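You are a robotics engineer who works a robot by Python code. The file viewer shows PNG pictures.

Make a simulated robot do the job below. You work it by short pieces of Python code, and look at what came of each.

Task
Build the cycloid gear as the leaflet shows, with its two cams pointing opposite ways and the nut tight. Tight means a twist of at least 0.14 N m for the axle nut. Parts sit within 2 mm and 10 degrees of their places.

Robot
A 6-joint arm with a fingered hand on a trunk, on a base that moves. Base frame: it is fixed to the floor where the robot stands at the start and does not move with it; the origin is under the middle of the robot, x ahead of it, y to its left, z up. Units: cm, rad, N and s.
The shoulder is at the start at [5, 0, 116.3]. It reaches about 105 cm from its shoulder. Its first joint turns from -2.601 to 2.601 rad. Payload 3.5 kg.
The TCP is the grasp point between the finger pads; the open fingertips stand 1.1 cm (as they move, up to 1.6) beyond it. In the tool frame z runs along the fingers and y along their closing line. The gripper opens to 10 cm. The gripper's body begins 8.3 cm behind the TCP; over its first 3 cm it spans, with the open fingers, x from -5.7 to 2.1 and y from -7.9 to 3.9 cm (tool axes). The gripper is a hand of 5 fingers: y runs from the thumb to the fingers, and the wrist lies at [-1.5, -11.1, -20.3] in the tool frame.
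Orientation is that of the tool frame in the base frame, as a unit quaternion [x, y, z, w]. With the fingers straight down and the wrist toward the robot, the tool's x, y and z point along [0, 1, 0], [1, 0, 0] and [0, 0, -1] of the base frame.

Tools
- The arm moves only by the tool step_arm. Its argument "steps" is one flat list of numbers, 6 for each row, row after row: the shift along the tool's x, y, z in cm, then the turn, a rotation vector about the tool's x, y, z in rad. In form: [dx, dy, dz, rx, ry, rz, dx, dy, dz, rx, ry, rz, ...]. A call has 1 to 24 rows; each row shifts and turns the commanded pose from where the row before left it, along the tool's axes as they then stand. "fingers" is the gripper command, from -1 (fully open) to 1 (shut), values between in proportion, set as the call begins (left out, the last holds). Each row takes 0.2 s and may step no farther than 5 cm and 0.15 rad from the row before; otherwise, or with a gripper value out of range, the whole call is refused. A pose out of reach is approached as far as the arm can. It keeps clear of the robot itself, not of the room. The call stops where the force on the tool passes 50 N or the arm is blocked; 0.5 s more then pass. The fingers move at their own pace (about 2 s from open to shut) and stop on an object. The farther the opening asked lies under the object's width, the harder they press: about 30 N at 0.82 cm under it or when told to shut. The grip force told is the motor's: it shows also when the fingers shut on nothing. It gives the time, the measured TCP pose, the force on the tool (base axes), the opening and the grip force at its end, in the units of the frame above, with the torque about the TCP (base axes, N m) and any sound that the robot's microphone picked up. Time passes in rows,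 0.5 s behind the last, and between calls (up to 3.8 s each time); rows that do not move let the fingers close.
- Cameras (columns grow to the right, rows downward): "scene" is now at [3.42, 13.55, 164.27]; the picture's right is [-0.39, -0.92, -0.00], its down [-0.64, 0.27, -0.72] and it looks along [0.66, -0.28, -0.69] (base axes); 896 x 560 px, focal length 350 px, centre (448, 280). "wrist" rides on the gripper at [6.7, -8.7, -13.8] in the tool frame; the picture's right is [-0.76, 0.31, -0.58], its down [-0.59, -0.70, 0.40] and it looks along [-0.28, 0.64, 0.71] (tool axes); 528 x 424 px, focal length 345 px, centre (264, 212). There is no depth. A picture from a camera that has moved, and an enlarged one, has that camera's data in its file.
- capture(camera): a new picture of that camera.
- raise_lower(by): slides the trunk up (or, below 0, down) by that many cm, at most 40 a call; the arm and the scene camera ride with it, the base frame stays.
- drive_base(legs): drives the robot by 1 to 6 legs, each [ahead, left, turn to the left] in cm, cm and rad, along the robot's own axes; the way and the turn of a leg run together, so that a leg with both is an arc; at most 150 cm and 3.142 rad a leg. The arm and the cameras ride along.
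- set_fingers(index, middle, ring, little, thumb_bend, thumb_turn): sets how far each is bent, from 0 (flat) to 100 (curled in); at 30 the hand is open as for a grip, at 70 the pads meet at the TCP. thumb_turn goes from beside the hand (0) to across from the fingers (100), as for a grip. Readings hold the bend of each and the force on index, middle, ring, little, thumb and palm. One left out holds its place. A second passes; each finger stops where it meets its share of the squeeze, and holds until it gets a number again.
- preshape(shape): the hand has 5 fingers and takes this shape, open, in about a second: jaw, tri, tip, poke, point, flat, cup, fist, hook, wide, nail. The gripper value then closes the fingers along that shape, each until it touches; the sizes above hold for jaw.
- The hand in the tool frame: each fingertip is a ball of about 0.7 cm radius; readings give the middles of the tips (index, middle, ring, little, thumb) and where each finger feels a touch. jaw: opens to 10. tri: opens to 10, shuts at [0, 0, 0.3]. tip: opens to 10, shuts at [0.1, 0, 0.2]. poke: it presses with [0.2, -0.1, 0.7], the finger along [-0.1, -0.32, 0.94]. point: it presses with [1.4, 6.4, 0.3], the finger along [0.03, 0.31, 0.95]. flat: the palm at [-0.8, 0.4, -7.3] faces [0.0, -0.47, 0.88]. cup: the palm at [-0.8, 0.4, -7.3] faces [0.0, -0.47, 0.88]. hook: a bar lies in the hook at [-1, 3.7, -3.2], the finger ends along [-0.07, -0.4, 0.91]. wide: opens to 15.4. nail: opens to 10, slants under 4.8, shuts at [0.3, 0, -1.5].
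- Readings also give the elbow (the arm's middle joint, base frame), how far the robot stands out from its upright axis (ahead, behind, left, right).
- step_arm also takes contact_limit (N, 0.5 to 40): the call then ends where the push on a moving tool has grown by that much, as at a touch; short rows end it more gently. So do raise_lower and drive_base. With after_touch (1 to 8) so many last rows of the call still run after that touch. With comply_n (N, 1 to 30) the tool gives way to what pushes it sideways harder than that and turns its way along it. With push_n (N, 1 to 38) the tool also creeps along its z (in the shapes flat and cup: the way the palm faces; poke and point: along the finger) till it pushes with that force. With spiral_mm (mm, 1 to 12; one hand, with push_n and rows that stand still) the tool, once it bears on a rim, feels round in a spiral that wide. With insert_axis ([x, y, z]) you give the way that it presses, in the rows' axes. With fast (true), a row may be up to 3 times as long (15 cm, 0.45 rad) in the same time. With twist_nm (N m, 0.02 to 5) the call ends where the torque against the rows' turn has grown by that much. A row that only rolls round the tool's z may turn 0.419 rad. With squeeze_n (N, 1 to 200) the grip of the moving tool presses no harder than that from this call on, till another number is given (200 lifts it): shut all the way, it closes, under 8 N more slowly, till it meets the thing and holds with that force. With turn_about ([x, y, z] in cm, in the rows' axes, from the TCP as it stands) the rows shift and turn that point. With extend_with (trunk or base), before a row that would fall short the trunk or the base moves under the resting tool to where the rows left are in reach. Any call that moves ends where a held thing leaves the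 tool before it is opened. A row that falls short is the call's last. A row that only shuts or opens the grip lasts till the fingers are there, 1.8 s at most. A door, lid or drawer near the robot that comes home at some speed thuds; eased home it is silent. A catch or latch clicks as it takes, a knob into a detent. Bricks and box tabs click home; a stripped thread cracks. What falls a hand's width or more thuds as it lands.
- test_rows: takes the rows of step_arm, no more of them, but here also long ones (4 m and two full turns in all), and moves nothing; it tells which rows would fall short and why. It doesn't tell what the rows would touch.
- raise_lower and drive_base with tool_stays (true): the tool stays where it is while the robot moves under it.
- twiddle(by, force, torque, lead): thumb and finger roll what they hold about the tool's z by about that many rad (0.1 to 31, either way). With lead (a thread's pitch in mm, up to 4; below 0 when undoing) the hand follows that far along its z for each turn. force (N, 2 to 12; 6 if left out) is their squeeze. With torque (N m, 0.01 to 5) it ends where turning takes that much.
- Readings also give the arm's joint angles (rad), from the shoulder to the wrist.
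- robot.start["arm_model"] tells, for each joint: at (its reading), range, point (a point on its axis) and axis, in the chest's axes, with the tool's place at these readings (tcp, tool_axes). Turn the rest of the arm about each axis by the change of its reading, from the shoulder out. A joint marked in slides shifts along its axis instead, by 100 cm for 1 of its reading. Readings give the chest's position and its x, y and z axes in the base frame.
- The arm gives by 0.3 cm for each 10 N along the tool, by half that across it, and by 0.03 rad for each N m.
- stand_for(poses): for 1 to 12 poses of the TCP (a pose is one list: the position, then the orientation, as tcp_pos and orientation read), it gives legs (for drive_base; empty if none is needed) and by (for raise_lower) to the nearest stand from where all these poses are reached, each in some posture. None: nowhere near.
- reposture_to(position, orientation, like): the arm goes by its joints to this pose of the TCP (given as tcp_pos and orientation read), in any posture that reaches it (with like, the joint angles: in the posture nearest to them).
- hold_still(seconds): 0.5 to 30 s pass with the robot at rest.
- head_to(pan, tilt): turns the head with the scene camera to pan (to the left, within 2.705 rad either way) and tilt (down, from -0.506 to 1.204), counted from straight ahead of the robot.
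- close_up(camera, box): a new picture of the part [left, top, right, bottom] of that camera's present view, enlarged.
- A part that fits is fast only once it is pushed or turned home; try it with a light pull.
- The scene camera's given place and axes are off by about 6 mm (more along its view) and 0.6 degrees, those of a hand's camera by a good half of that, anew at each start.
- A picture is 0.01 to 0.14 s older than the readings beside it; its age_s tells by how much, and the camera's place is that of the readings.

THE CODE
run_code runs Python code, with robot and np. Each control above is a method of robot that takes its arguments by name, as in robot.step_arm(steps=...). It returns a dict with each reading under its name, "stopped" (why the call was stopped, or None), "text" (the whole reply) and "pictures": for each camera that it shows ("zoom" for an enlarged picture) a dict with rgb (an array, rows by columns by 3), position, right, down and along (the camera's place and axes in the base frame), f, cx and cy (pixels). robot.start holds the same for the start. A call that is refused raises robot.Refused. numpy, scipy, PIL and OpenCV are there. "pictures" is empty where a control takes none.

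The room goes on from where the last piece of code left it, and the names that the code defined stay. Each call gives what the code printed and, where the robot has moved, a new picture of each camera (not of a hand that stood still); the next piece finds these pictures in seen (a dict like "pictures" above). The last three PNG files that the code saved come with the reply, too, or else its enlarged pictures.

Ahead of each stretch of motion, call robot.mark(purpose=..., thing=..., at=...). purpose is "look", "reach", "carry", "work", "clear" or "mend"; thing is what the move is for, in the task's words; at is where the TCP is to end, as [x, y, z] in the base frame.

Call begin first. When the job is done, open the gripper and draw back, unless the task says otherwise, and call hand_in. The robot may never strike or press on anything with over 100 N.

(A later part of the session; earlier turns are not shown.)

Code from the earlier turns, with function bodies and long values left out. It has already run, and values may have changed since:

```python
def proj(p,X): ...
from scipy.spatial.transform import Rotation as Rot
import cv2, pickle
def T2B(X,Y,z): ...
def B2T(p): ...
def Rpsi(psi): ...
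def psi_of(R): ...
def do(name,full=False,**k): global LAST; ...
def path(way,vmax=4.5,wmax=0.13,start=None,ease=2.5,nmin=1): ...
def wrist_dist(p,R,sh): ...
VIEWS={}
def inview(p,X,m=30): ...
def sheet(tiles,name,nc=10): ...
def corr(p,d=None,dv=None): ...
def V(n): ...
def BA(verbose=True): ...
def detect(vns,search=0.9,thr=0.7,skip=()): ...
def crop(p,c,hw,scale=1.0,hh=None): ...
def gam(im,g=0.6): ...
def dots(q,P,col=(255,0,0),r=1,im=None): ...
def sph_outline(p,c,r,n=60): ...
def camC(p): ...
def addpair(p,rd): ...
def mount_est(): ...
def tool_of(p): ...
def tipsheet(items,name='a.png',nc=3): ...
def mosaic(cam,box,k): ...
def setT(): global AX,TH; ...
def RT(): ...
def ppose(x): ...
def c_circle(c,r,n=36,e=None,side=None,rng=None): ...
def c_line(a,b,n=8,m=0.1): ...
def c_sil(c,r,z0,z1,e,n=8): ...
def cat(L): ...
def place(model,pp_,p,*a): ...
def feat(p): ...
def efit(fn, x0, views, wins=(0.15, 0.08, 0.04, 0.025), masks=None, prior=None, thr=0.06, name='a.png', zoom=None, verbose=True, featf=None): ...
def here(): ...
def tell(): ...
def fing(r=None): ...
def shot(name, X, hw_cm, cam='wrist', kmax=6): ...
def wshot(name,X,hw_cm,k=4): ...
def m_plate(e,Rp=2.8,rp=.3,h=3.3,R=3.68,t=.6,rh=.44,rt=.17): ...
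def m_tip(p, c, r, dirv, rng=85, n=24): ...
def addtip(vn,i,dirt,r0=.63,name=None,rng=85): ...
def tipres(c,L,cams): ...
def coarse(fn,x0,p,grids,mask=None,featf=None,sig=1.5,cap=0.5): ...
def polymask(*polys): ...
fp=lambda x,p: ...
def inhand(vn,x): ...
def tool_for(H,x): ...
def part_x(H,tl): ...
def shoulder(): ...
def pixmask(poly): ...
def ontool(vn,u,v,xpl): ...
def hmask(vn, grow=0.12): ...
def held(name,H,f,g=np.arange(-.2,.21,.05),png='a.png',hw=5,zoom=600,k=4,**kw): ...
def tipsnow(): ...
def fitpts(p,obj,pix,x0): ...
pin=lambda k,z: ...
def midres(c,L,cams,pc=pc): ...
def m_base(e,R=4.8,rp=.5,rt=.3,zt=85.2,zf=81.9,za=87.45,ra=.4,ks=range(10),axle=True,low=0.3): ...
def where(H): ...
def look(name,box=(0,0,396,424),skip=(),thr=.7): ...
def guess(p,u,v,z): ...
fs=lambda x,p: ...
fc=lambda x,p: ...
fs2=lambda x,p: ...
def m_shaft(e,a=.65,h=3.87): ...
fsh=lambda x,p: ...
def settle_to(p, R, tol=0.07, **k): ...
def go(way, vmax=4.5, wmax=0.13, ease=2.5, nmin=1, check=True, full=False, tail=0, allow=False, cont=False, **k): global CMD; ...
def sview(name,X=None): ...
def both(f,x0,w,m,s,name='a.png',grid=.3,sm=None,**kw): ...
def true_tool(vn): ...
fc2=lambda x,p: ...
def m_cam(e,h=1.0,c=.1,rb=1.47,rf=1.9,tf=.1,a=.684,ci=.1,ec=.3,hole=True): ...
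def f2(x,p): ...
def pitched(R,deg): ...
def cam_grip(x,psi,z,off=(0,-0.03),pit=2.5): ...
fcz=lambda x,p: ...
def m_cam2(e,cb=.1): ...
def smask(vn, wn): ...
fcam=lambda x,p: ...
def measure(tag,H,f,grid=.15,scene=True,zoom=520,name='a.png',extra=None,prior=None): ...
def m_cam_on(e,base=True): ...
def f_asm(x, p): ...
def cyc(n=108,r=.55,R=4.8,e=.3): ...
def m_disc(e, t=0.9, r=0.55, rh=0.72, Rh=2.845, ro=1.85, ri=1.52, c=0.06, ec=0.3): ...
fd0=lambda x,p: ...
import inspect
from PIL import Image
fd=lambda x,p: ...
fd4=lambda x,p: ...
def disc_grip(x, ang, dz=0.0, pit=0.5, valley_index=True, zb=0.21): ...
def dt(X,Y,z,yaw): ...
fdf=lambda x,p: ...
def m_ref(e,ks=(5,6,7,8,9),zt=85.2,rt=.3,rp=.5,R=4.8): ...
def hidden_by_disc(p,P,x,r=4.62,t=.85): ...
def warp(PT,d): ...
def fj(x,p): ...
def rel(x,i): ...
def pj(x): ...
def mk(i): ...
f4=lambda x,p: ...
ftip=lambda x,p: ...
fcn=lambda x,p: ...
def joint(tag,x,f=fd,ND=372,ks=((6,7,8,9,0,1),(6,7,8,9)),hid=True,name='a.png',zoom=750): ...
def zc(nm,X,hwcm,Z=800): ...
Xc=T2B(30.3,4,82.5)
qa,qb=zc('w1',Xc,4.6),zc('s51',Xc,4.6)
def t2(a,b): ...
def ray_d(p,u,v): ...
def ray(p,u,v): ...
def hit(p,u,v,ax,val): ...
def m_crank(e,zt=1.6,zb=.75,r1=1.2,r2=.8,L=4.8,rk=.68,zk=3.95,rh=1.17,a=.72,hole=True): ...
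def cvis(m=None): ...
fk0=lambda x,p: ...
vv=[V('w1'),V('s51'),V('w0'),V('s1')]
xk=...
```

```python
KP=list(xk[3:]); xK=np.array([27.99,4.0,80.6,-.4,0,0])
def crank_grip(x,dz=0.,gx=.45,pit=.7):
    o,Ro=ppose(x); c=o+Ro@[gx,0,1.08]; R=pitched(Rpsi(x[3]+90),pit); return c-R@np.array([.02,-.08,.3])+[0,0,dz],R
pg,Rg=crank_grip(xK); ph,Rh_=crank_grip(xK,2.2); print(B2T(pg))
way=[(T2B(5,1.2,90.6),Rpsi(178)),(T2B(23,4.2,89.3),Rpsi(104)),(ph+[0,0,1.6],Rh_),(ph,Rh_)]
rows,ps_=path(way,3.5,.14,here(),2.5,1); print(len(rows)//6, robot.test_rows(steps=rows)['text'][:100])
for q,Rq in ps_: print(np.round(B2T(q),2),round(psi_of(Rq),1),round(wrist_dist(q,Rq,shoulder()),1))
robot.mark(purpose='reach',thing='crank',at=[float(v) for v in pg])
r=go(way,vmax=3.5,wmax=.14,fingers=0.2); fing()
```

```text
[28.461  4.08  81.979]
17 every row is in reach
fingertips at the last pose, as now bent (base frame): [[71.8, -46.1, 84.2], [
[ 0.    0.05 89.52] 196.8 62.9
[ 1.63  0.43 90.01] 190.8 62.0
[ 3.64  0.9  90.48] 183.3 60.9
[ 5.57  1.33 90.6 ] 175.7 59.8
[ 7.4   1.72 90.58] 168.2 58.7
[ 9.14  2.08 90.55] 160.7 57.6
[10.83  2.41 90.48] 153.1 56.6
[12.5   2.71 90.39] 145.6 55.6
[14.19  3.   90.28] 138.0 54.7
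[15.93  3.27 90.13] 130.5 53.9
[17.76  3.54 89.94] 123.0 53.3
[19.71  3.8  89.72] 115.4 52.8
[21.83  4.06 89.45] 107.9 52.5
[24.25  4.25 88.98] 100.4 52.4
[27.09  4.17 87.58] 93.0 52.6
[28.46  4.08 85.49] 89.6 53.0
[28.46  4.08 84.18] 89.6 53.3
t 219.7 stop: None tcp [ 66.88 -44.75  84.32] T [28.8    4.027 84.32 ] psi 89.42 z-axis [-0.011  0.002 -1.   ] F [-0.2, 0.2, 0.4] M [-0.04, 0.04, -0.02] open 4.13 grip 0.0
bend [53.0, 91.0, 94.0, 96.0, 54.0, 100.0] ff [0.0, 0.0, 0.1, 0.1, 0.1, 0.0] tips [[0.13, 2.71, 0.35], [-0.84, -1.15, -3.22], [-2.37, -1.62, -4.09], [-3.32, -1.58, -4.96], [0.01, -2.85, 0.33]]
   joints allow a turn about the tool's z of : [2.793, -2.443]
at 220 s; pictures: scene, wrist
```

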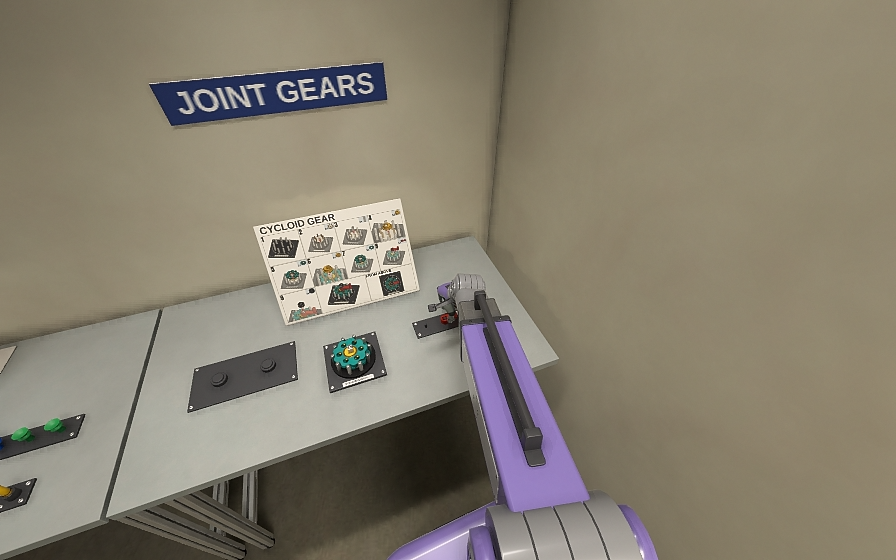

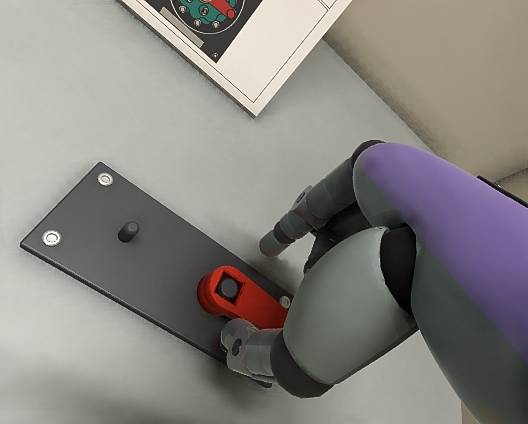

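```python
w,m=look('w61'); s=sview('s61',T2B(10,0,83)); w=V('w61')
q=zc('w61',T2B(29,4,81.7),3.2,900); Image.fromarray(q['rgb']).save('b.png')
fk1=lambda x,p:place(m_crank,ppose([x[0],x[1],x[12],x[2]]),p,*x[3:12])
xk=efit(fk1,np.r_[27.99,4.0,-.4,1.63,.77,1.22,.75,4.76,.68,4.0,1.22,.68,80.55],[w,V('s51'),V('w1')],wins=(.12,.08,.05,.04,.03),masks=[cvis(m),cvis(),cvis()],zoom=600,name='a.png')
tp,Rt=true_tool('w61'); print('tool',B2T(tp),psi_of(Rt),np.degrees(RT().T@Rt[:,2])[:2]); tell()
```

```text
w61 marks ['cBL', 'cFL']
  view shift [0.002 0.056 0.002] [-0.013  0.    -0.009]
s61 marks ['bBL', 'bBR', 'bFR', 'bFL', 'dBR', 'dFR', 'cBL', 'cFL']
  view shift [-0.001  0.001  0.004] [-0.001  0.    -0.005]
  pts 206 matched 97 inliers 94 rms mm 0.078
  pts 206 matched 143 inliers 135 rms mm 0.161
  pts 206 matched 151 inliers 133 rms mm 0.139
  x [27.972  3.986 -0.118  1.695  0.811  1.204  0.753  4.796  0.674  4.038  1.23   0.74  80.531] 
  sd [0.005 0.008 0.139 0.042 0.043 0.006 0.011 0.011 0.01  0.05  0.022 0.004 0.041]
tool [28.684  3.96  84.295] 89.4615584856524 [-0.089 -0.609]
tool T [28.647  4.001 84.318] psi 89.46 z-axis(T) deg [-0.099 -0.597]
at 220 s; pictures: b.png, a.png
```

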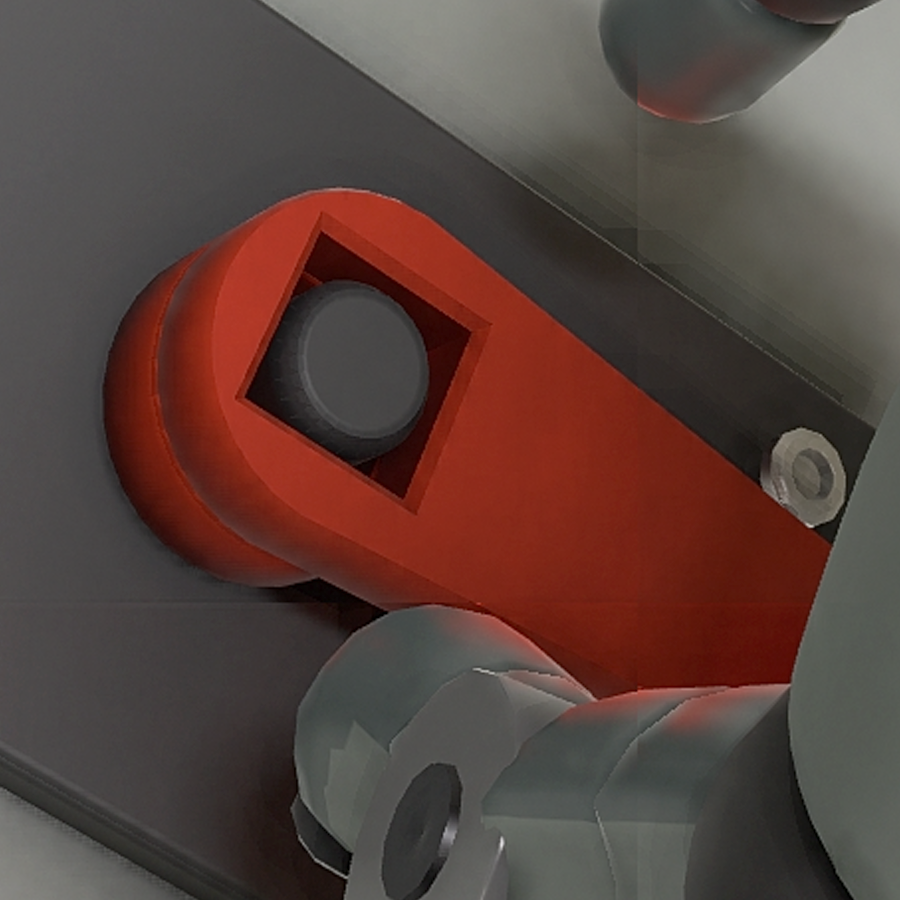

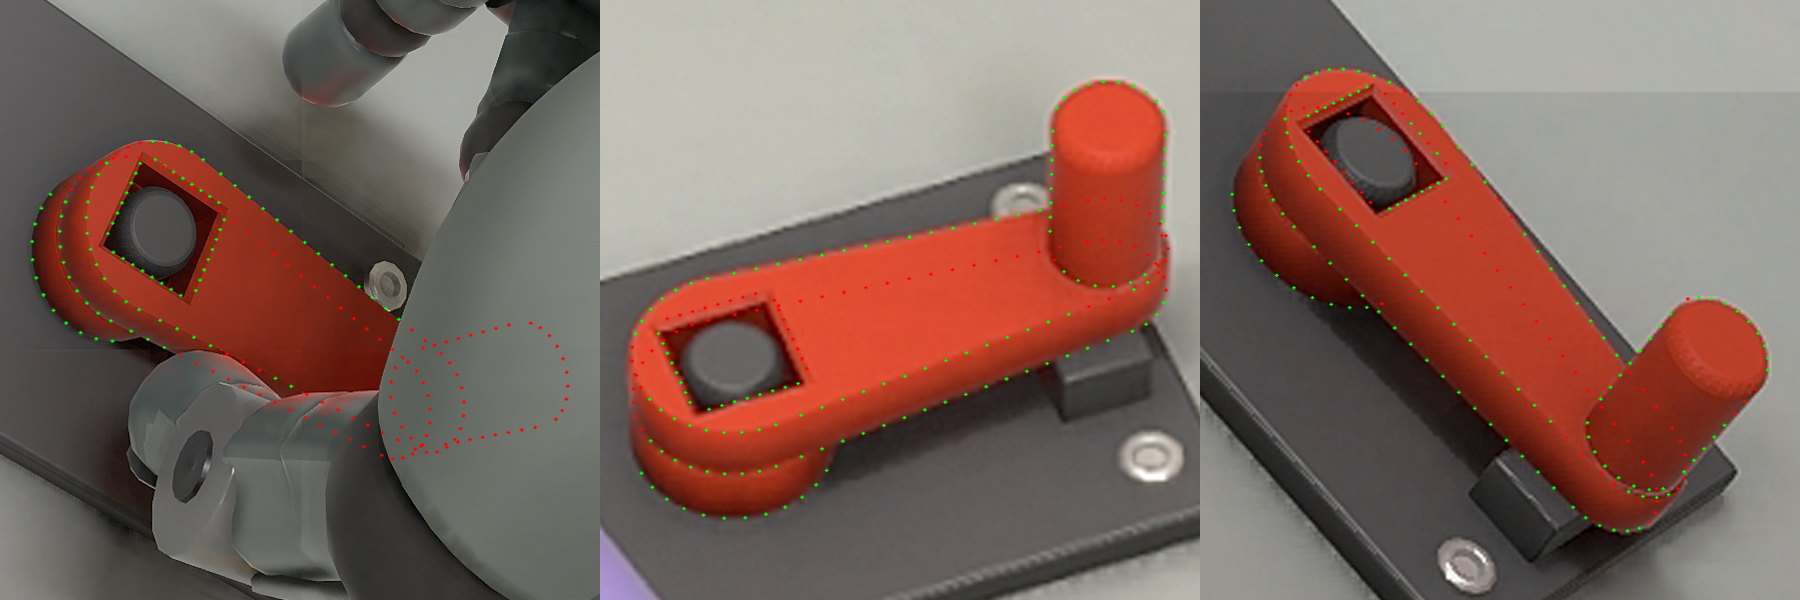

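```python
src=inspect.getsource(m_crank)
src=src.replace("top=np.c_[P,0*P[:,0]+zt-c]; bot=np.c_[P,0*P[:,0]+zb+c]","top=np.c_[P,0*P[:,0]+zt]; bot=np.c_[P,0*P[:,0]+zb]").replace("c_line([*C[i],zt],[*C[(i+1)%4],zt],8,.12)","c_line([*C[i],zt-.08],[*C[(i+1)%4],zt-.08],12,.1)")
exec(src)
xk=efit(fk1,np.r_[27.972,3.986,-.1,1.65,.85,1.2,.75,4.8,.675,4.04,1.22,.68,80.53],[w,V('s51'),V('w1')],wins=(.06,.05,.04,.03),masks=[cvis(m),lambda p,P,uv:m_crank.vis&(np.arange(len(P))<174),lambda p,P,uv:m_crank.vis&(np.arange(len(P))<174)],zoom=600,name='a.png')
KP=list(xk[3:12]); fk=lambda x,p:place(m_crank,ppose(x),p,*KP)
xK=np.array([xk[0],xk[1],xk[12],xk[2],0,0])
def crank_grip(x,dz=0.,gx=.45,pit=.7):
    o,Ro=ppose(x); c=o+Ro@[gx,0,1.17]; R=pitched(Rpsi(x[3]+90),pit); return c-R@np.array([.02,-.08,.3])+[0,0,dz],R
pg,Rg=crank_grip(xK); print(B2T(pg))
if abs(xk[0]-27.97)<.05 and abs(xk[1]-3.99)<.05 and abs(xk[12]-80.53)<.08:
    CMD=true_tool('w61'); r=go([(pg+[0,0,1.1],Rg),(pg,Rg)],vmax=.5,cont=True,contact_limit=2.5); fing()
```

```text
pts 222 matched 113 inliers 110 rms mm 0.063
  pts 222 matched 127 inliers 119 rms mm 0.145
  pts 222 matched 124 inliers 117 rms mm 0.142
  x [27.966  3.987 -0.034  1.634  0.852  1.2    0.758  4.8    0.671  4.03   1.233  0.676 80.537] 
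  sd [0.006 0.008 0.14  0.037 0.039 0.005 0.012 0.01  0.008 0.045 0.019 0.003 0.036]
[28.436  4.071 82.006]
t 221.4 stop: None tcp [ 66.96 -44.59  82.  ] T [28.628  4.047 82.   ] psi 90.08 z-axis [-0.012 -0.001 -1.   ] F [-0.2, 0.1, 0.0] M [0.03, -0.02, 0.02] open 4.13 grip 0.0
bend [53.0, 91.0, 94.0, 96.0, 54.0, 100.0] ff [0.0, 0.0, 0.0, 0.0, 0.1, 0.1] tips [[0.13, 2.71, 0.35], [-0.84, -1.15, -3.22], [-2.37, -1.62, -4.09], [-3.32, -1.58, -4.96], [0.01, -2.85, 0.33]]
   joints allow a turn about the tool's z of : [2.967, -2.618]
at 221 s; pictures: scene, wrist, a.png
```

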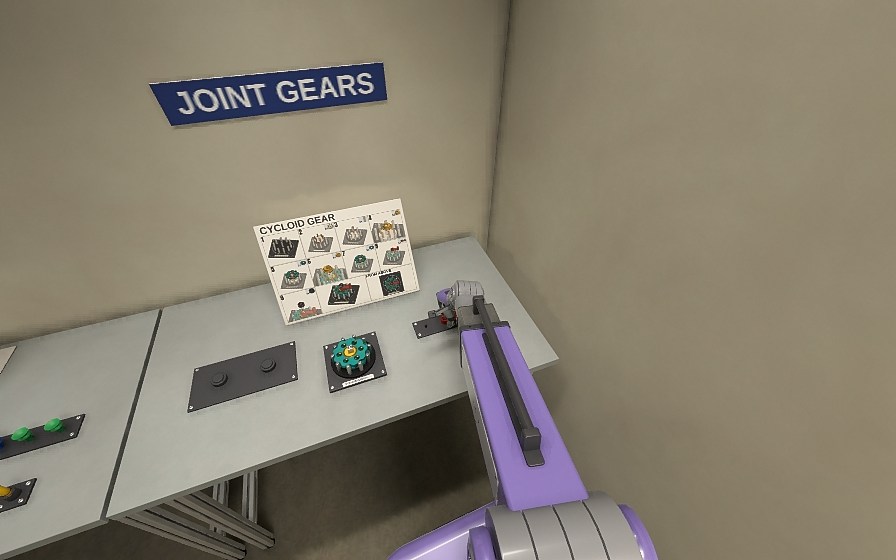

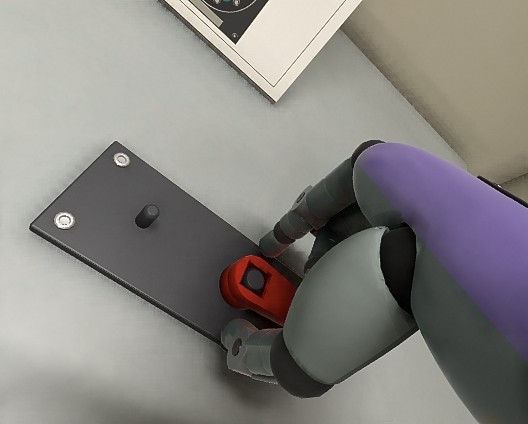

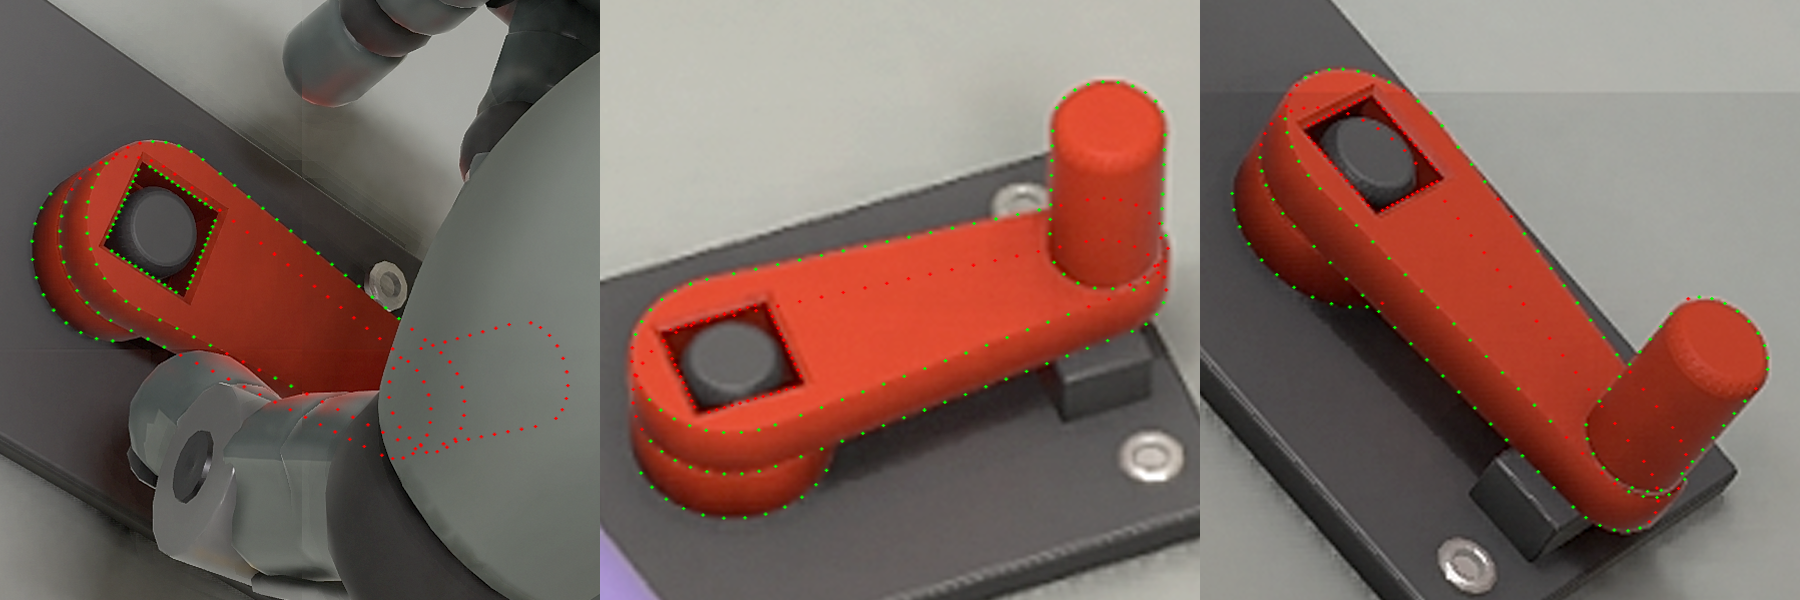

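```python
w,m=look('w62')
x=efit(fk,xK,[w],wins=(.1,.06,.04,.03),masks=[cvis(m)],zoom=700,name='a.png',prior=lambda x:np.r_[x[4]/.1,x[5]/.1])
H0=inhand('w62',x); print('free',H0[0]); H=inhand('w62',xK); print('by marks',H[0],H[1][:,2])
tp,Rt=true_tool('w62'); print('tool',B2T(tp),psi_of(Rt),np.degrees(RT().T@Rt[:,2])[:2])
if abs(H[0][1])<.3 and abs(H[0][2]-1.47)<.2:
    r=do('step_arm',steps=[0.]*6*2,fingers=1,squeeze_n=6); fing()
    r=do('step_arm',steps=[0.]*6*2,squeeze_n=16); fing()
```

```text
w62 marks ['cBL', 'cFL']
  view shift [ 0.025 -0.033  0.007] [0.01  0.01  0.006]
  pts 222 matched 111 inliers 110 rms mm 0.059
  x [27.963  3.962 80.577 -0.055 -0.18   0.039] 
  sd [0.017 0.025 0.035 0.307 0.405 0.216]
free [0.52  0.035 1.468]
by marks [0.517 0.06  1.507] [-0.001 -0.013 -1.   ]
tool [28.482  3.948 82.046] 90.13621057610797 [ 0.06 -0.75]
t 223.4 stop: None tcp [ 66.97 -44.59  82.01] T [28.628  4.069 82.01 ] psi 90.09 z-axis [-0.012 -0.001 -1.   ] F [-0.4, 1.1, -0.2] M [-0.01, -0.02, -0.02] open 2.28 grip 6.5
bend [62.0, 97.0, 98.0, 100.0, 62.0, 100.0] ff [5.7, 0.0, 0.1, 0.0, 5.4, 0.0] tips [[0.0, 1.71, 0.32], [-0.85, -1.5, -4.11], [-2.29, -1.89, -4.88], [-3.08, -1.73, -5.95], [-0.04, -1.8, 0.24]]
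   mean force : [0.06, 0.16, 0.11]
   touch : [[0.11, 1.22, 0.32], None, None, None, [-0.01, -1.23, 0.3]]
   joints allow a turn about the tool's z of : [2.967, -2.618]
t 224.2 stop: None tcp [ 66.97 -44.6   82.01] T [28.638  4.071 82.01 ] psi 90.09 z-axis [-0.01 -0.   -1.  ] F [0.4, -1.0, 0.4] M [0.0, 0.04, -0.02] open 1.64 grip 16.4
bend [62.0, 100.0, 100.0, 100.0, 63.0, 100.0] ff [17.1, 0.0, 0.1, 0.0, 16.9, 0.0] tips [[0.02, 1.64, 0.28], [-0.85, -1.64, -4.92], [-2.34, -1.95, -5.43], [-3.09, -1.63, -6.32], [0.05, -1.81, 0.3]]
   mean force : [0.05, -0.43, -0.02]
   touch : [[0.04, 1.19, 0.3], None, None, None, [0.1, -1.15, 0.27]]
   joints allow a turn about the tool's z of : [2.967, -2.618]
at 224 s; pictures: scene, wrist, a.png
```

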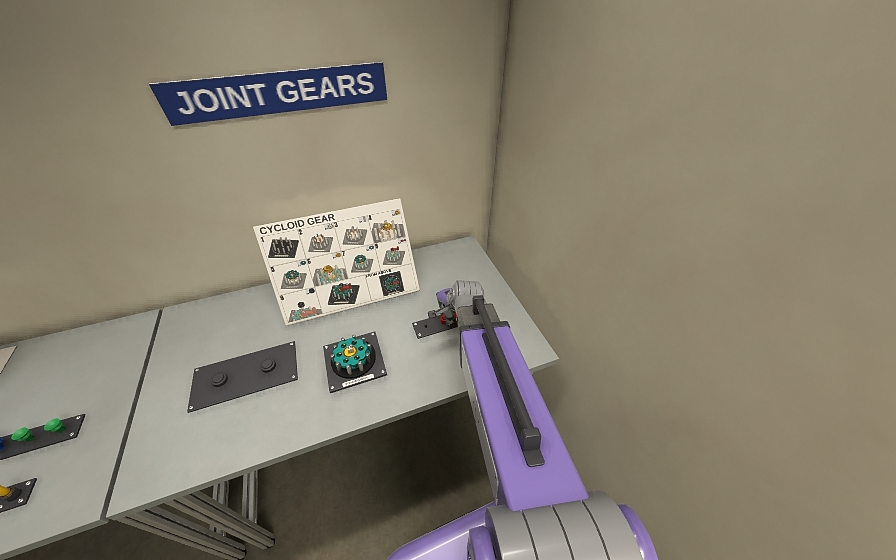

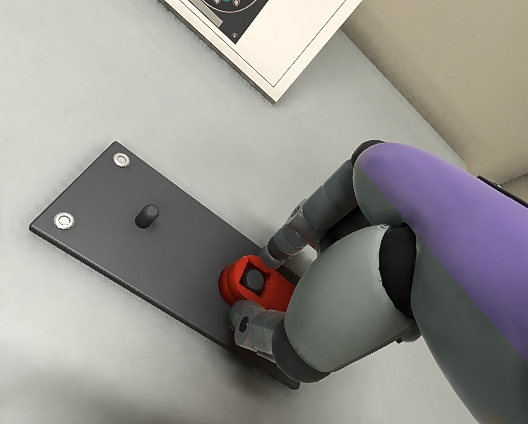

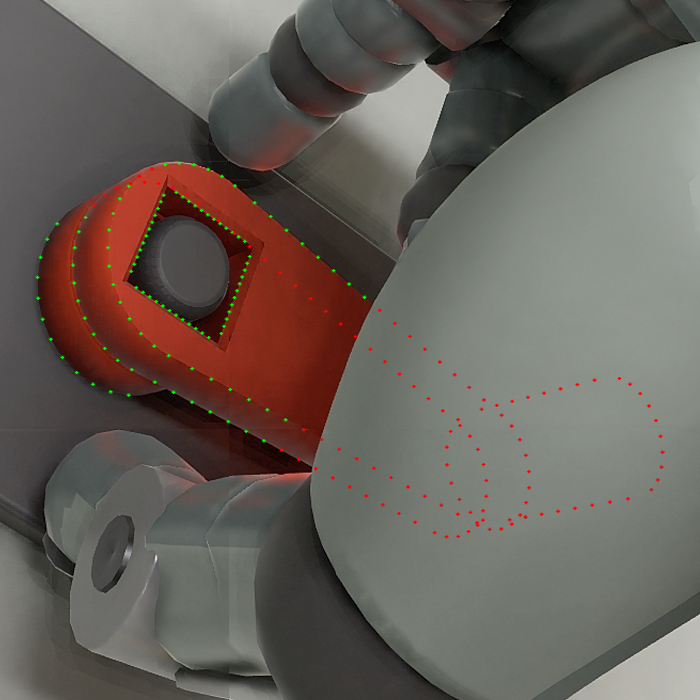

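```python
w,m=look('w63')
x=efit(fk,xK,[w],wins=(.1,.06,.04,.03),masks=[cvis(m)],zoom=600,name='b.png',prior=lambda x:np.r_[(x[2]-80.545)/.02,x[4]/.1,x[5]/.1])
H=inhand('w63',x); Href=H; print('in hand',H[0],H[1][:,2],H[1][:,0])
robot.mark(purpose='carry',thing='crank',at=[float(v) for v in T2B(0.5,0,86.55)])
p,R=here(); r=go([(p+[0,0,2.3],R)],vmax=.55); fing()
```

```text
w63 marks ['cBL', 'cFL']
  view shift [ 0.017 -0.023  0.006] [0.007 0.007 0.005]
  pts 222 matched 88 inliers 87 rms mm 0.051
  x [27.91   3.953 80.578  0.403 -0.763  0.181] 
  sd [0.02  0.029 0.04  0.425 0.478 0.469]
in hand [0.58  0.017 1.473] [-0.005  0.    -1.   ] [-1.     0.005  0.005]
t 225.8 stop: None tcp [ 66.99 -44.48  84.37] T [28.519  4.067 84.37 ] psi 90.09 z-axis [-0.01 -0.   -1.  ] F [0.5, -0.3, 0.1] M [-0.02, -0.01, 0.04] open 1.58 grip 15.9
bend [62.0, 100.0, 100.0, 100.0, 63.0, 100.0] ff [17.0, 0.0, 0.0, 0.0, 16.9, 0.1] tips [[0.06, 1.51, 0.32], [-0.85, -1.64, -4.92], [-2.34, -1.95, -5.43], [-3.09, -1.63, -6.32], [0.05, -1.81, 0.3]]
   touch : [[0.06, 1.23, 0.28], None, None, None, [0.05, -1.35, 0.28]]
   joints allow a turn about the tool's z of : [2.793, -2.443]
at 226 s; pictures: scene, wrist, b.png
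```

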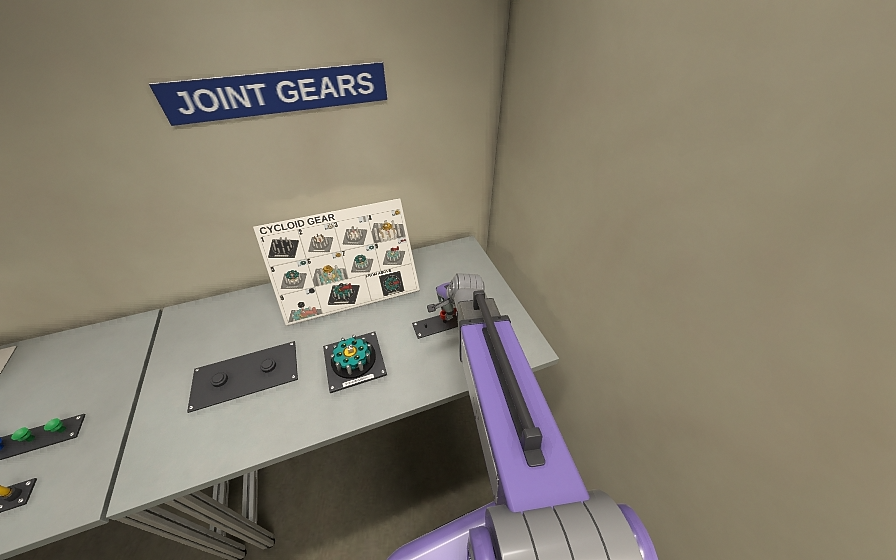

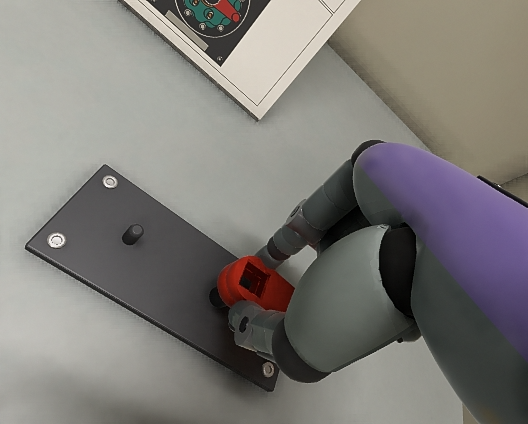

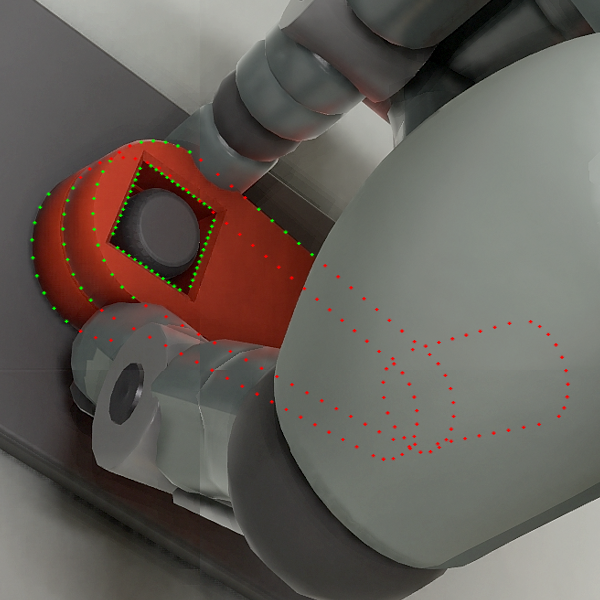

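```python
w,m=look('w64'); x0=part_x(H,true_tool('w64')); print(x0)
x=efit(fk,x0,[w],wins=(.1,.06,.04,.03),masks=[cvis(m)],zoom=700,name='a.png')
H2=inhand('w64',x); print('in hand',H2[0],H2[1][:,2],H2[1][:,0],'turn',np.degrees(Rot.from_matrix(H2[1]@H[1].T).as_rotvec()))
def pair(a,b,box,name='c.png'):
    A=VIEWS[a]['rgb'][box[1]:box[3],box[0]:box[2]]; B=VIEWS[b]['rgb'][box[1]:box[3],box[0]:box[2]]
    ga,gb=[cv2.cvtColor(gam(i,.6),cv2.COLOR_RGB2GRAY) for i in (A,B)]; ra,rb=[gam(i,.6)[...,0] for i in (A,B)]
    Image.fromarray(cv2.resize(np.dstack([ra,rb,rb]),None,fx=2,fy=2,interpolation=cv2.INTER_CUBIC)).save(name)
pair('w63','w64',(840,960,1240,1340))
s=sview('s64',T2B(25,2,81)); q=zc('s64',T2B(29,4,83.5),5,600); Image.fromarray(q['rgb']).save('b.png')
```

```text
w64 marks ['cBL', 'cFL']
  view shift [-0.043  0.011 -0.035] [-0.002 -0.018 -0.003]
[27.846  4.081 82.717  0.272 -0.757  0.127]
  pts 222 matched 86 inliers 83 rms mm 0.036
  x [27.788  4.017 82.745  0.791 -0.705  1.361] 
  sd [0.019 0.028 0.039 0.4   0.434 0.413]
in hand [ 0.637 -0.047  1.445] [-0.026 -0.001 -1.   ] [-1.     0.014  0.026] turn [-0.06   1.234 -0.526]
s64 marks ['bBL', 'bBR', 'bFR', 'bFL', 'cBL', 'cFL']
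  view shift [0.    0.001 0.001] [-0.004  0.001 -0.003]
at 226 s; pictures: a.png, c.png, b.png
```

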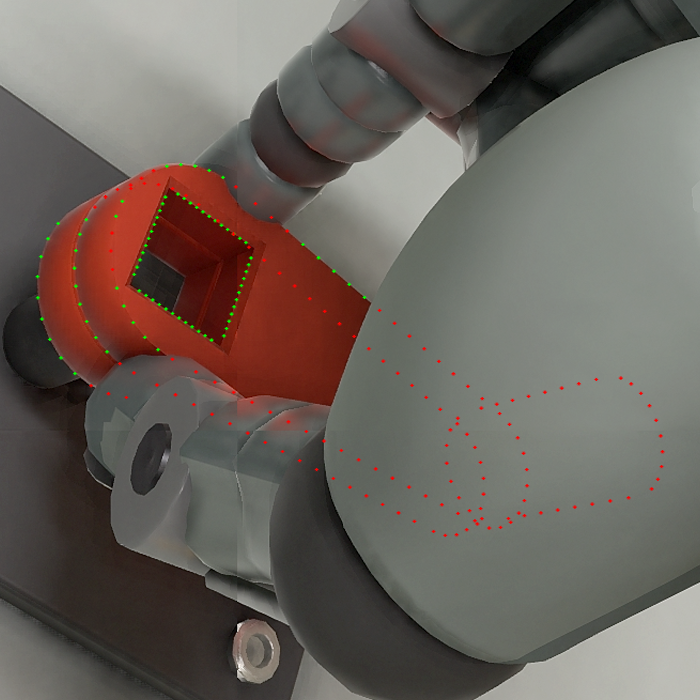

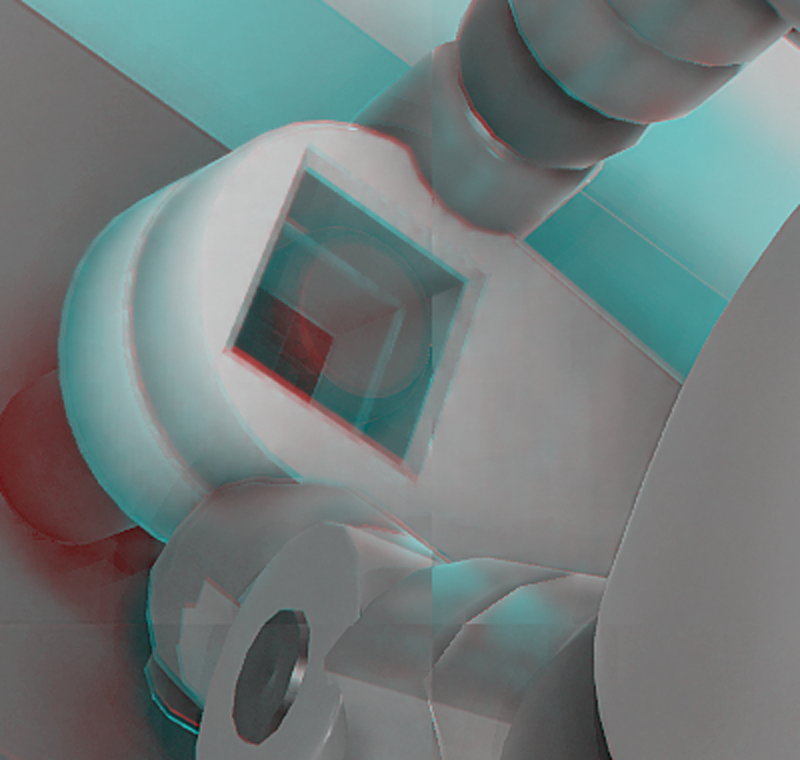

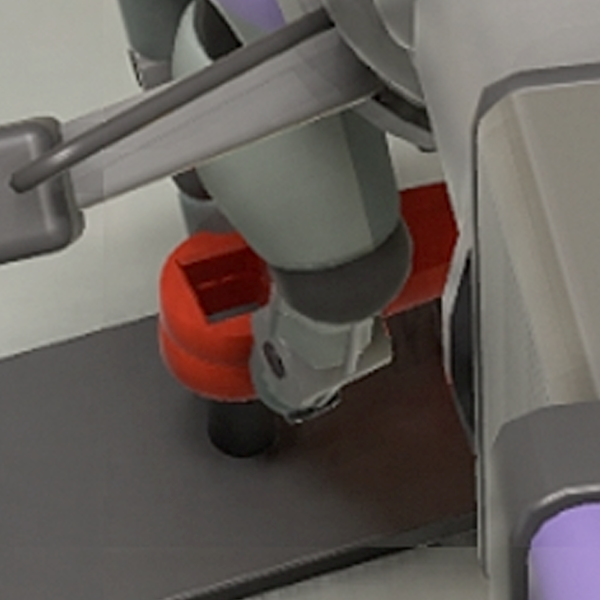

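```python
H=inhand('w64',[27.80,4.03,82.735,.6,-.3,1.1]); SX=[0.0,-0.04]; YK=-.7
way=[dt(26,4.0,85.5,.4),dt(15,3.2,89.0,0),dt(1.4,0.3,88.9,YK),dt(SX[0],SX[1],88.25,YK),dt(SX[0],SX[1],87.2,YK)]
rows,ps_=path(way,3.,.1,here(),3,1)
for p,R in ps_: print(np.round(part_x(H,(p,R)),2),round(psi_of(R),1),round(wrist_dist(p,R,shoulder()),1))
r=go(way,vmax=3.,wmax=.1,ease=3); fing()
```

```text
[27.41  4.06 83.59  0.54 -0.19  0.71] 89.9 52.9
[26.36  4.02 85.18  0.43 -0.01  0.05] 89.8 52.3
[23.94  3.92 86.72  0.3  -0.   -0.  ] 89.7 51.6
[21.28  3.82 87.83  0.2  -0.   -0.  ] 89.6 51.0
[18.51  3.64 88.6   0.12 -0.   -0.  ] 89.5 50.6
[15.68  3.31 88.98  0.03 -0.   -0.  ] 89.4 50.3
[12.84  2.79 89.   -0.11 -0.    0.  ] 89.3 49.9
[10.01  2.23 88.99 -0.3  -0.    0.  ] 89.1 49.7
[ 7.19  1.62 88.98 -0.48 -0.    0.  ] 88.9 49.6
[ 4.38  0.99 88.95 -0.63 -0.    0.  ] 88.8 49.7
[ 1.57  0.34 88.9  -0.7  -0.    0.  ] 88.7 49.9
[-0.   -0.04 88.16 -0.7  -0.    0.  ] 88.7 50.2
[-0.   -0.04 87.2  -0.7  -0.    0.  ] 88.7 50.3
t 228.7 stop: None tcp [ 70.13 -16.41  88.91] T [ 0.573 -0.067 88.91 ] psi 88.68 z-axis [-0.016 -0.022 -1.   ] F [-0.4, -0.3, -0.8] M [0.01, 0.03, -0.01] open 1.39 grip 16.3
bend [64.0, 100.0, 100.0, 100.0, 63.0, 100.0] ff [17.8, 0.0, 0.1, 0.0, 17.6, 0.1] tips [[0.52, 1.34, 0.39], [-0.85, -1.64, -4.92], [-2.29, -1.85, -5.48], [-3.09, -1.63, -6.32], [0.03, -1.8, 0.24]]
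   touch : [[0.55, 1.06, 0.39], None, None, None, [0.35, -1.34, 0.34]]
   joints allow a turn about the tool's z of : [2.094, -2.793]
at 229 s; pictures: scene, wrist
```

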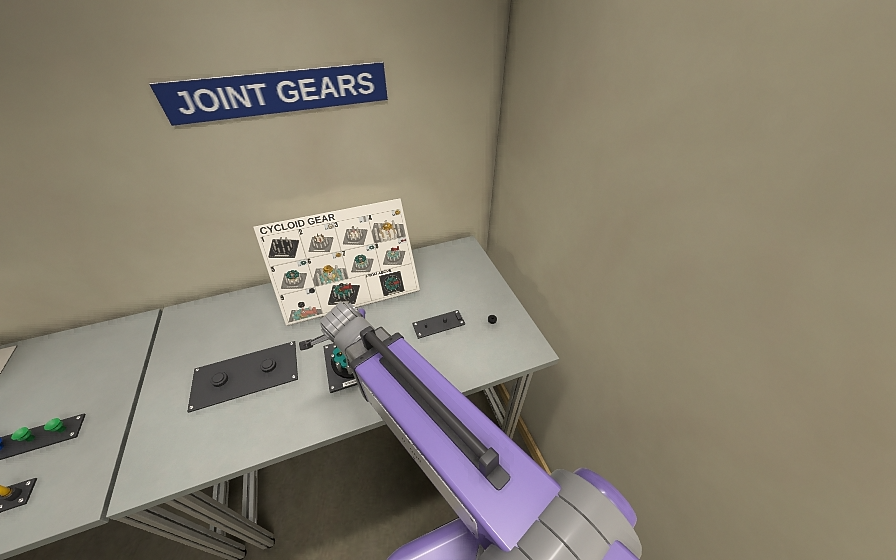

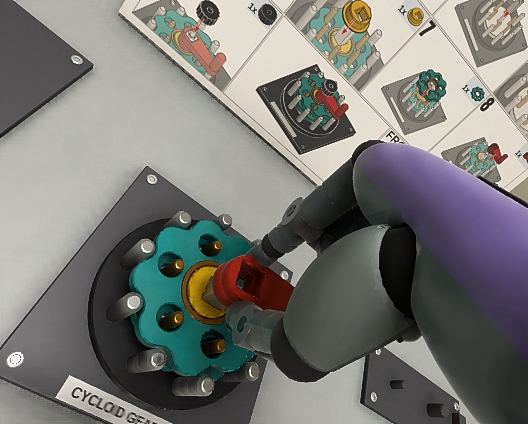

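```python
s=sview('s65'); w,m=look('w65'); x0=part_x(H,true_tool('w65')); print(x0)
x=efit(fk,x0,[w],wins=(.1,.06,.04,.03),masks=[cvis(m)],zoom=700,name='a.png')
H2=inhand('w65',x); print('in hand',H2[0],H2[1][:,2],H2[1][:,0],'turn',np.degrees(Rot.from_matrix(H2[1]@H[1].T).as_rotvec()))
pair('w64','w65',(840,960,1240,1340))
q=zc('s65',T2B(0,0,86),6,600); Image.fromarray(q['rgb']).save('b.png')
```

```text
s65 marks ['bBL', 'bFL', 'dBR', 'dFR', 'cBL', 'cFL', 'cFR']
  view shift [ 0.001  0.003 -0.002] [-0.005  0.002 -0.002]
w65 marks ['bBL', 'bBR', 'bFL', 'dBR', 'cFL']
  view shift [ 0.105  0.023 -0.021] [-0.005  0.023 -0.022]
[-0.011 -0.154 87.349 -0.543 -0.136 -0.224]
  pts 222 matched 52 inliers 49 rms mm 0.100
  x [ 0.284  0.135 86.666  3.125 -1.654 -1.442] 
  sd [0.045 0.05  0.093 1.05  0.854 0.884]
in hand [0.354 0.267 2.143] [ 0.     0.018 -1.   ] [-0.997  0.075  0.001] turn [ 1.454 -1.227 -3.692]
at 229 s; pictures: a.png, c.png, b.png
```

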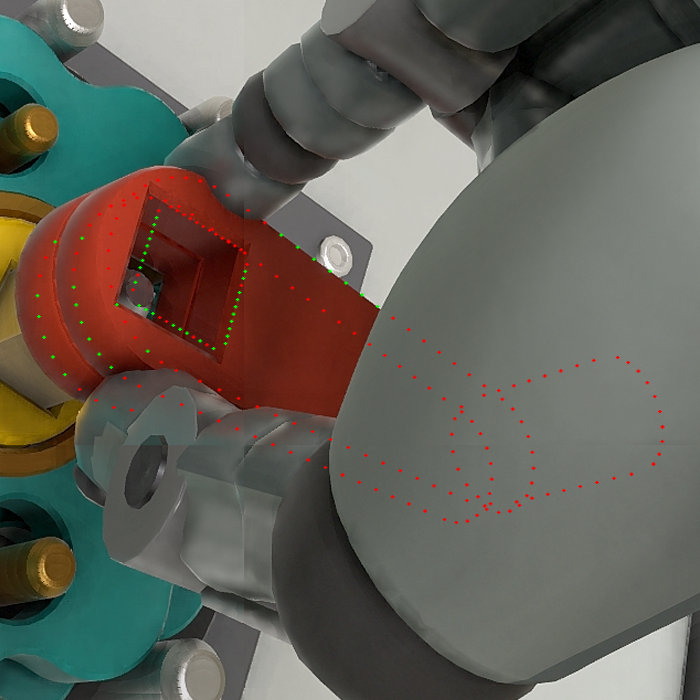

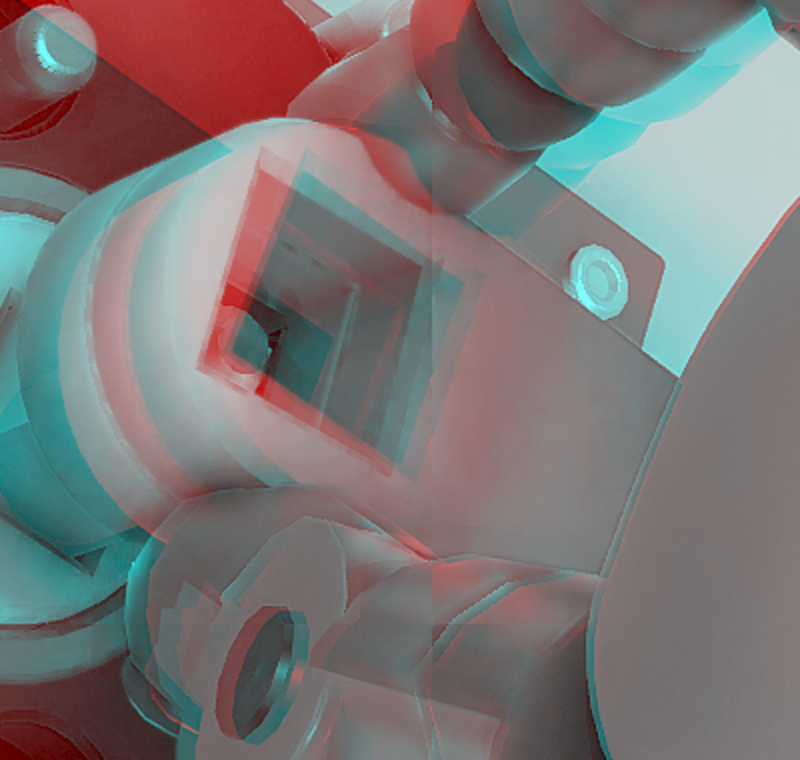

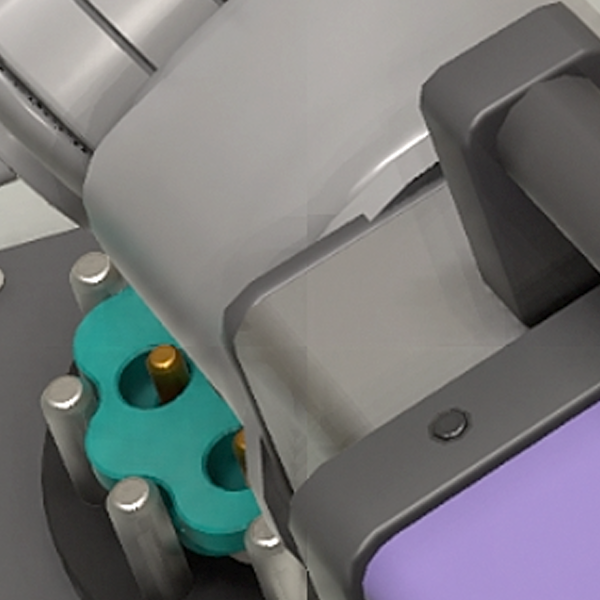

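```python
print(tipsnow())
w,m=look('w66')
gx=np.arange(-.7,.11,.05); 
x=coarse(fk,x0,w,[(0,gx),(1,np.arange(-.3,.21,.05)),(3,np.arange(-8,9,2))],cvis(m)); print(x)
def m2(p,P,uv): return m_crank.vis&m(p,P,uv)
x=efit(fk,x,[w],wins=(.08,.06,.04,.03),masks=[m2],zoom=800,name='a.png')
H2=inhand('w66',x); print('in hand',H2[0],H2[1][:,2],H2[1][:,0],'turn',np.degrees(Rot.from_matrix(H2[1]@H[1].T).as_rotvec()))
pair('w65','w66',(840,960,1240,1340))
```

```text
[[ 0.332  1.458  0.325]
 [-1.064 -1.561 -4.912]
 [-2.523 -1.884 -5.572]
 [-3.312 -1.672 -6.355]
 [-0.068 -1.757  0.267]]
w66 marks ['bBL', 'bBR', 'bFL', 'dBR', 'cFL']
  view shift [ 0.095  0.017 -0.018] [-0.002  0.022 -0.019]
[-0.261 -0.304 87.349  3.457 -0.136 -0.224]
  pts 222 matched 88 inliers 87 rms mm 0.058
  x [-0.324 -0.278 87.325  5.804 -0.272  3.188] 
  sd [0.022 0.031 0.042 0.371 0.504 0.456]
in hand [ 0.93  -0.161  1.467] [-0.081 -0.004 -0.997] [-0.989  0.121  0.08 ] turn [-0.12   3.365 -6.372]
at 229 s; pictures: scene, wrist, a.png, c.png
```

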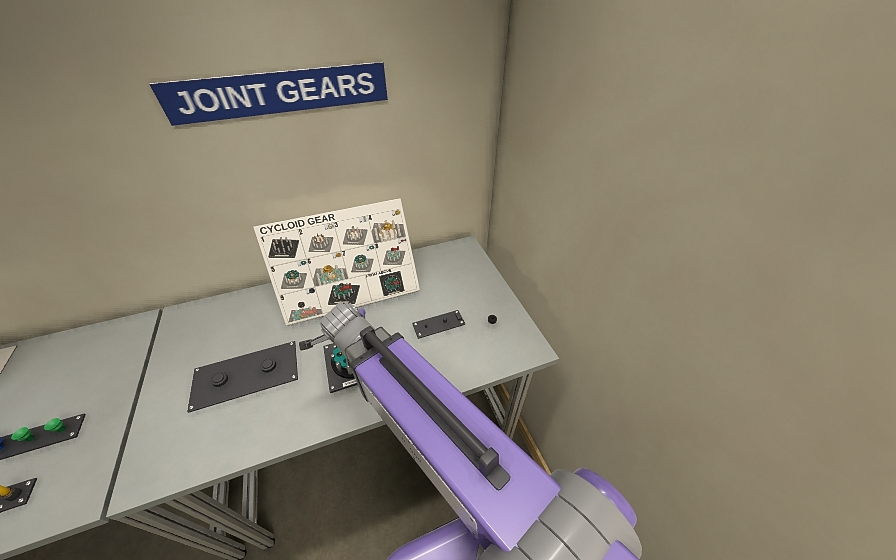

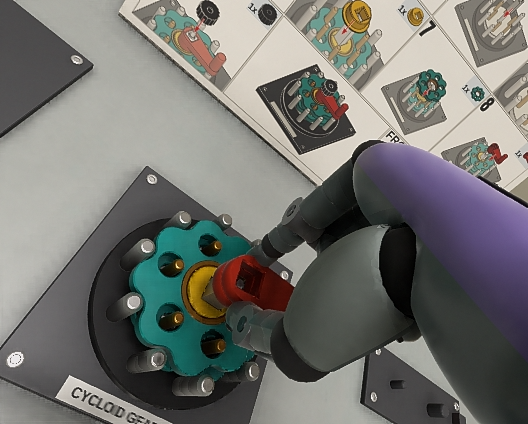

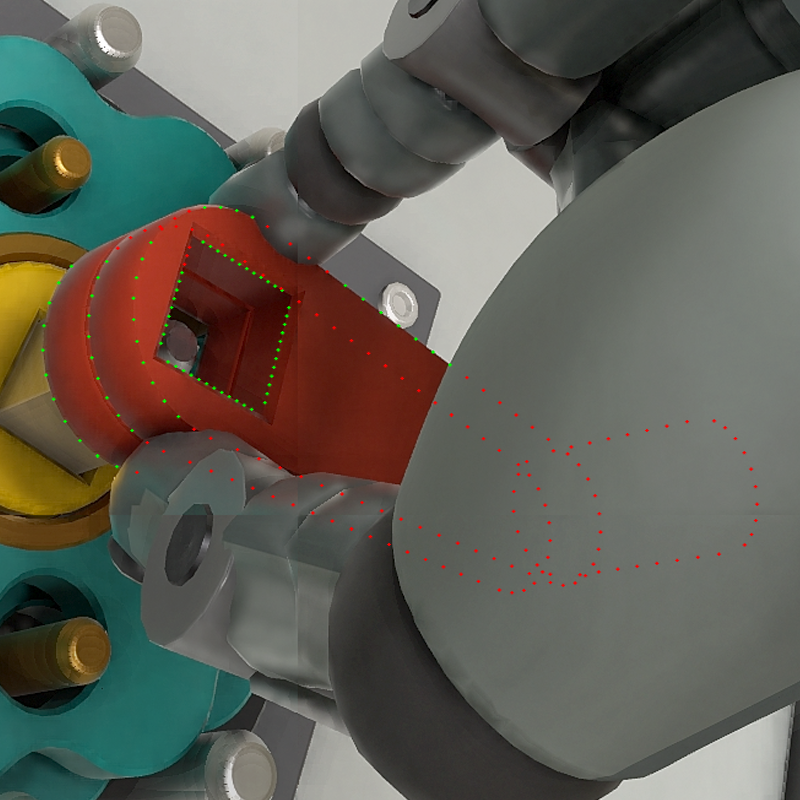

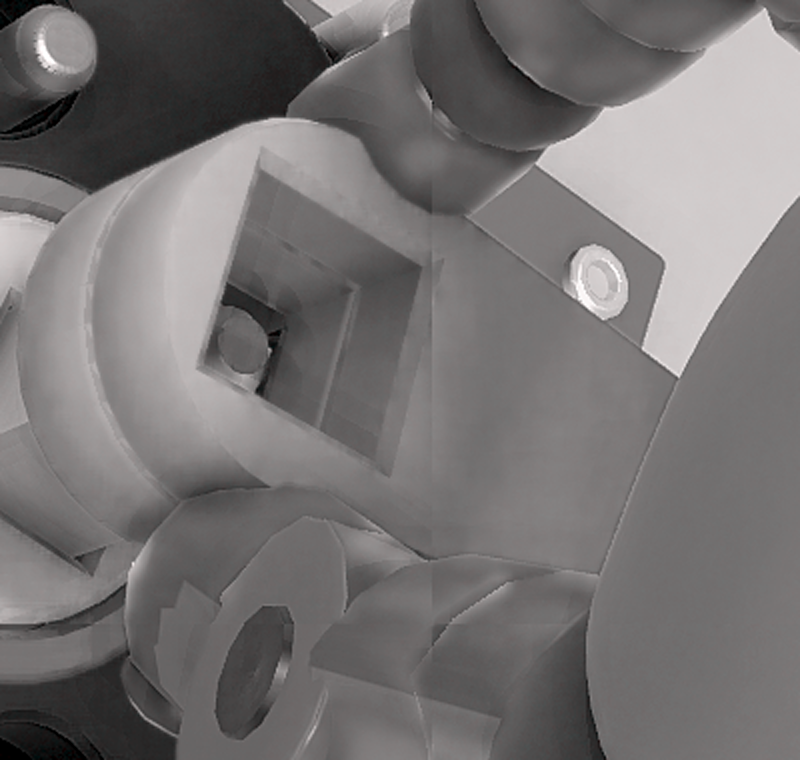

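```python
H=H2; CMD=true_tool('w66')
r=go([dt(SX[0],SX[1],87.0,YK)],vmax=.3,wmax=.06,ease=1.5,cont=True,squeeze_n=11,contact_limit=2.5); fing()
```

```text
t 229.9 stop: None tcp [ 70.1  -16.74  88.5 ] T [ 0.908 -0.028 88.5  ] psi 82.27 z-axis [-0.03  -0.073 -0.997] F [0.6, 0.3, 0.1] M [-0.01, 0.0, 0.03] open 1.58 grip 11.2
bend [63.0, 100.0, 100.0, 100.0, 63.0, 99.0] ff [12.6, 0.0, 0.1, 0.1, 12.8, 0.0] tips [[0.14, 1.54, 0.3], [-0.85, -1.64, -4.92], [-2.29, -1.85, -5.48], [-3.09, -1.63, -6.32], [0.5, -1.83, 0.28]]
   touch : [[0.22, 1.11, 0.3], None, None, None, [0.47, -1.29, 0.22]]
   joints allow a turn about the tool's z of : [1.92, -2.793]
at 230 s; pictures: scene, wrist
```

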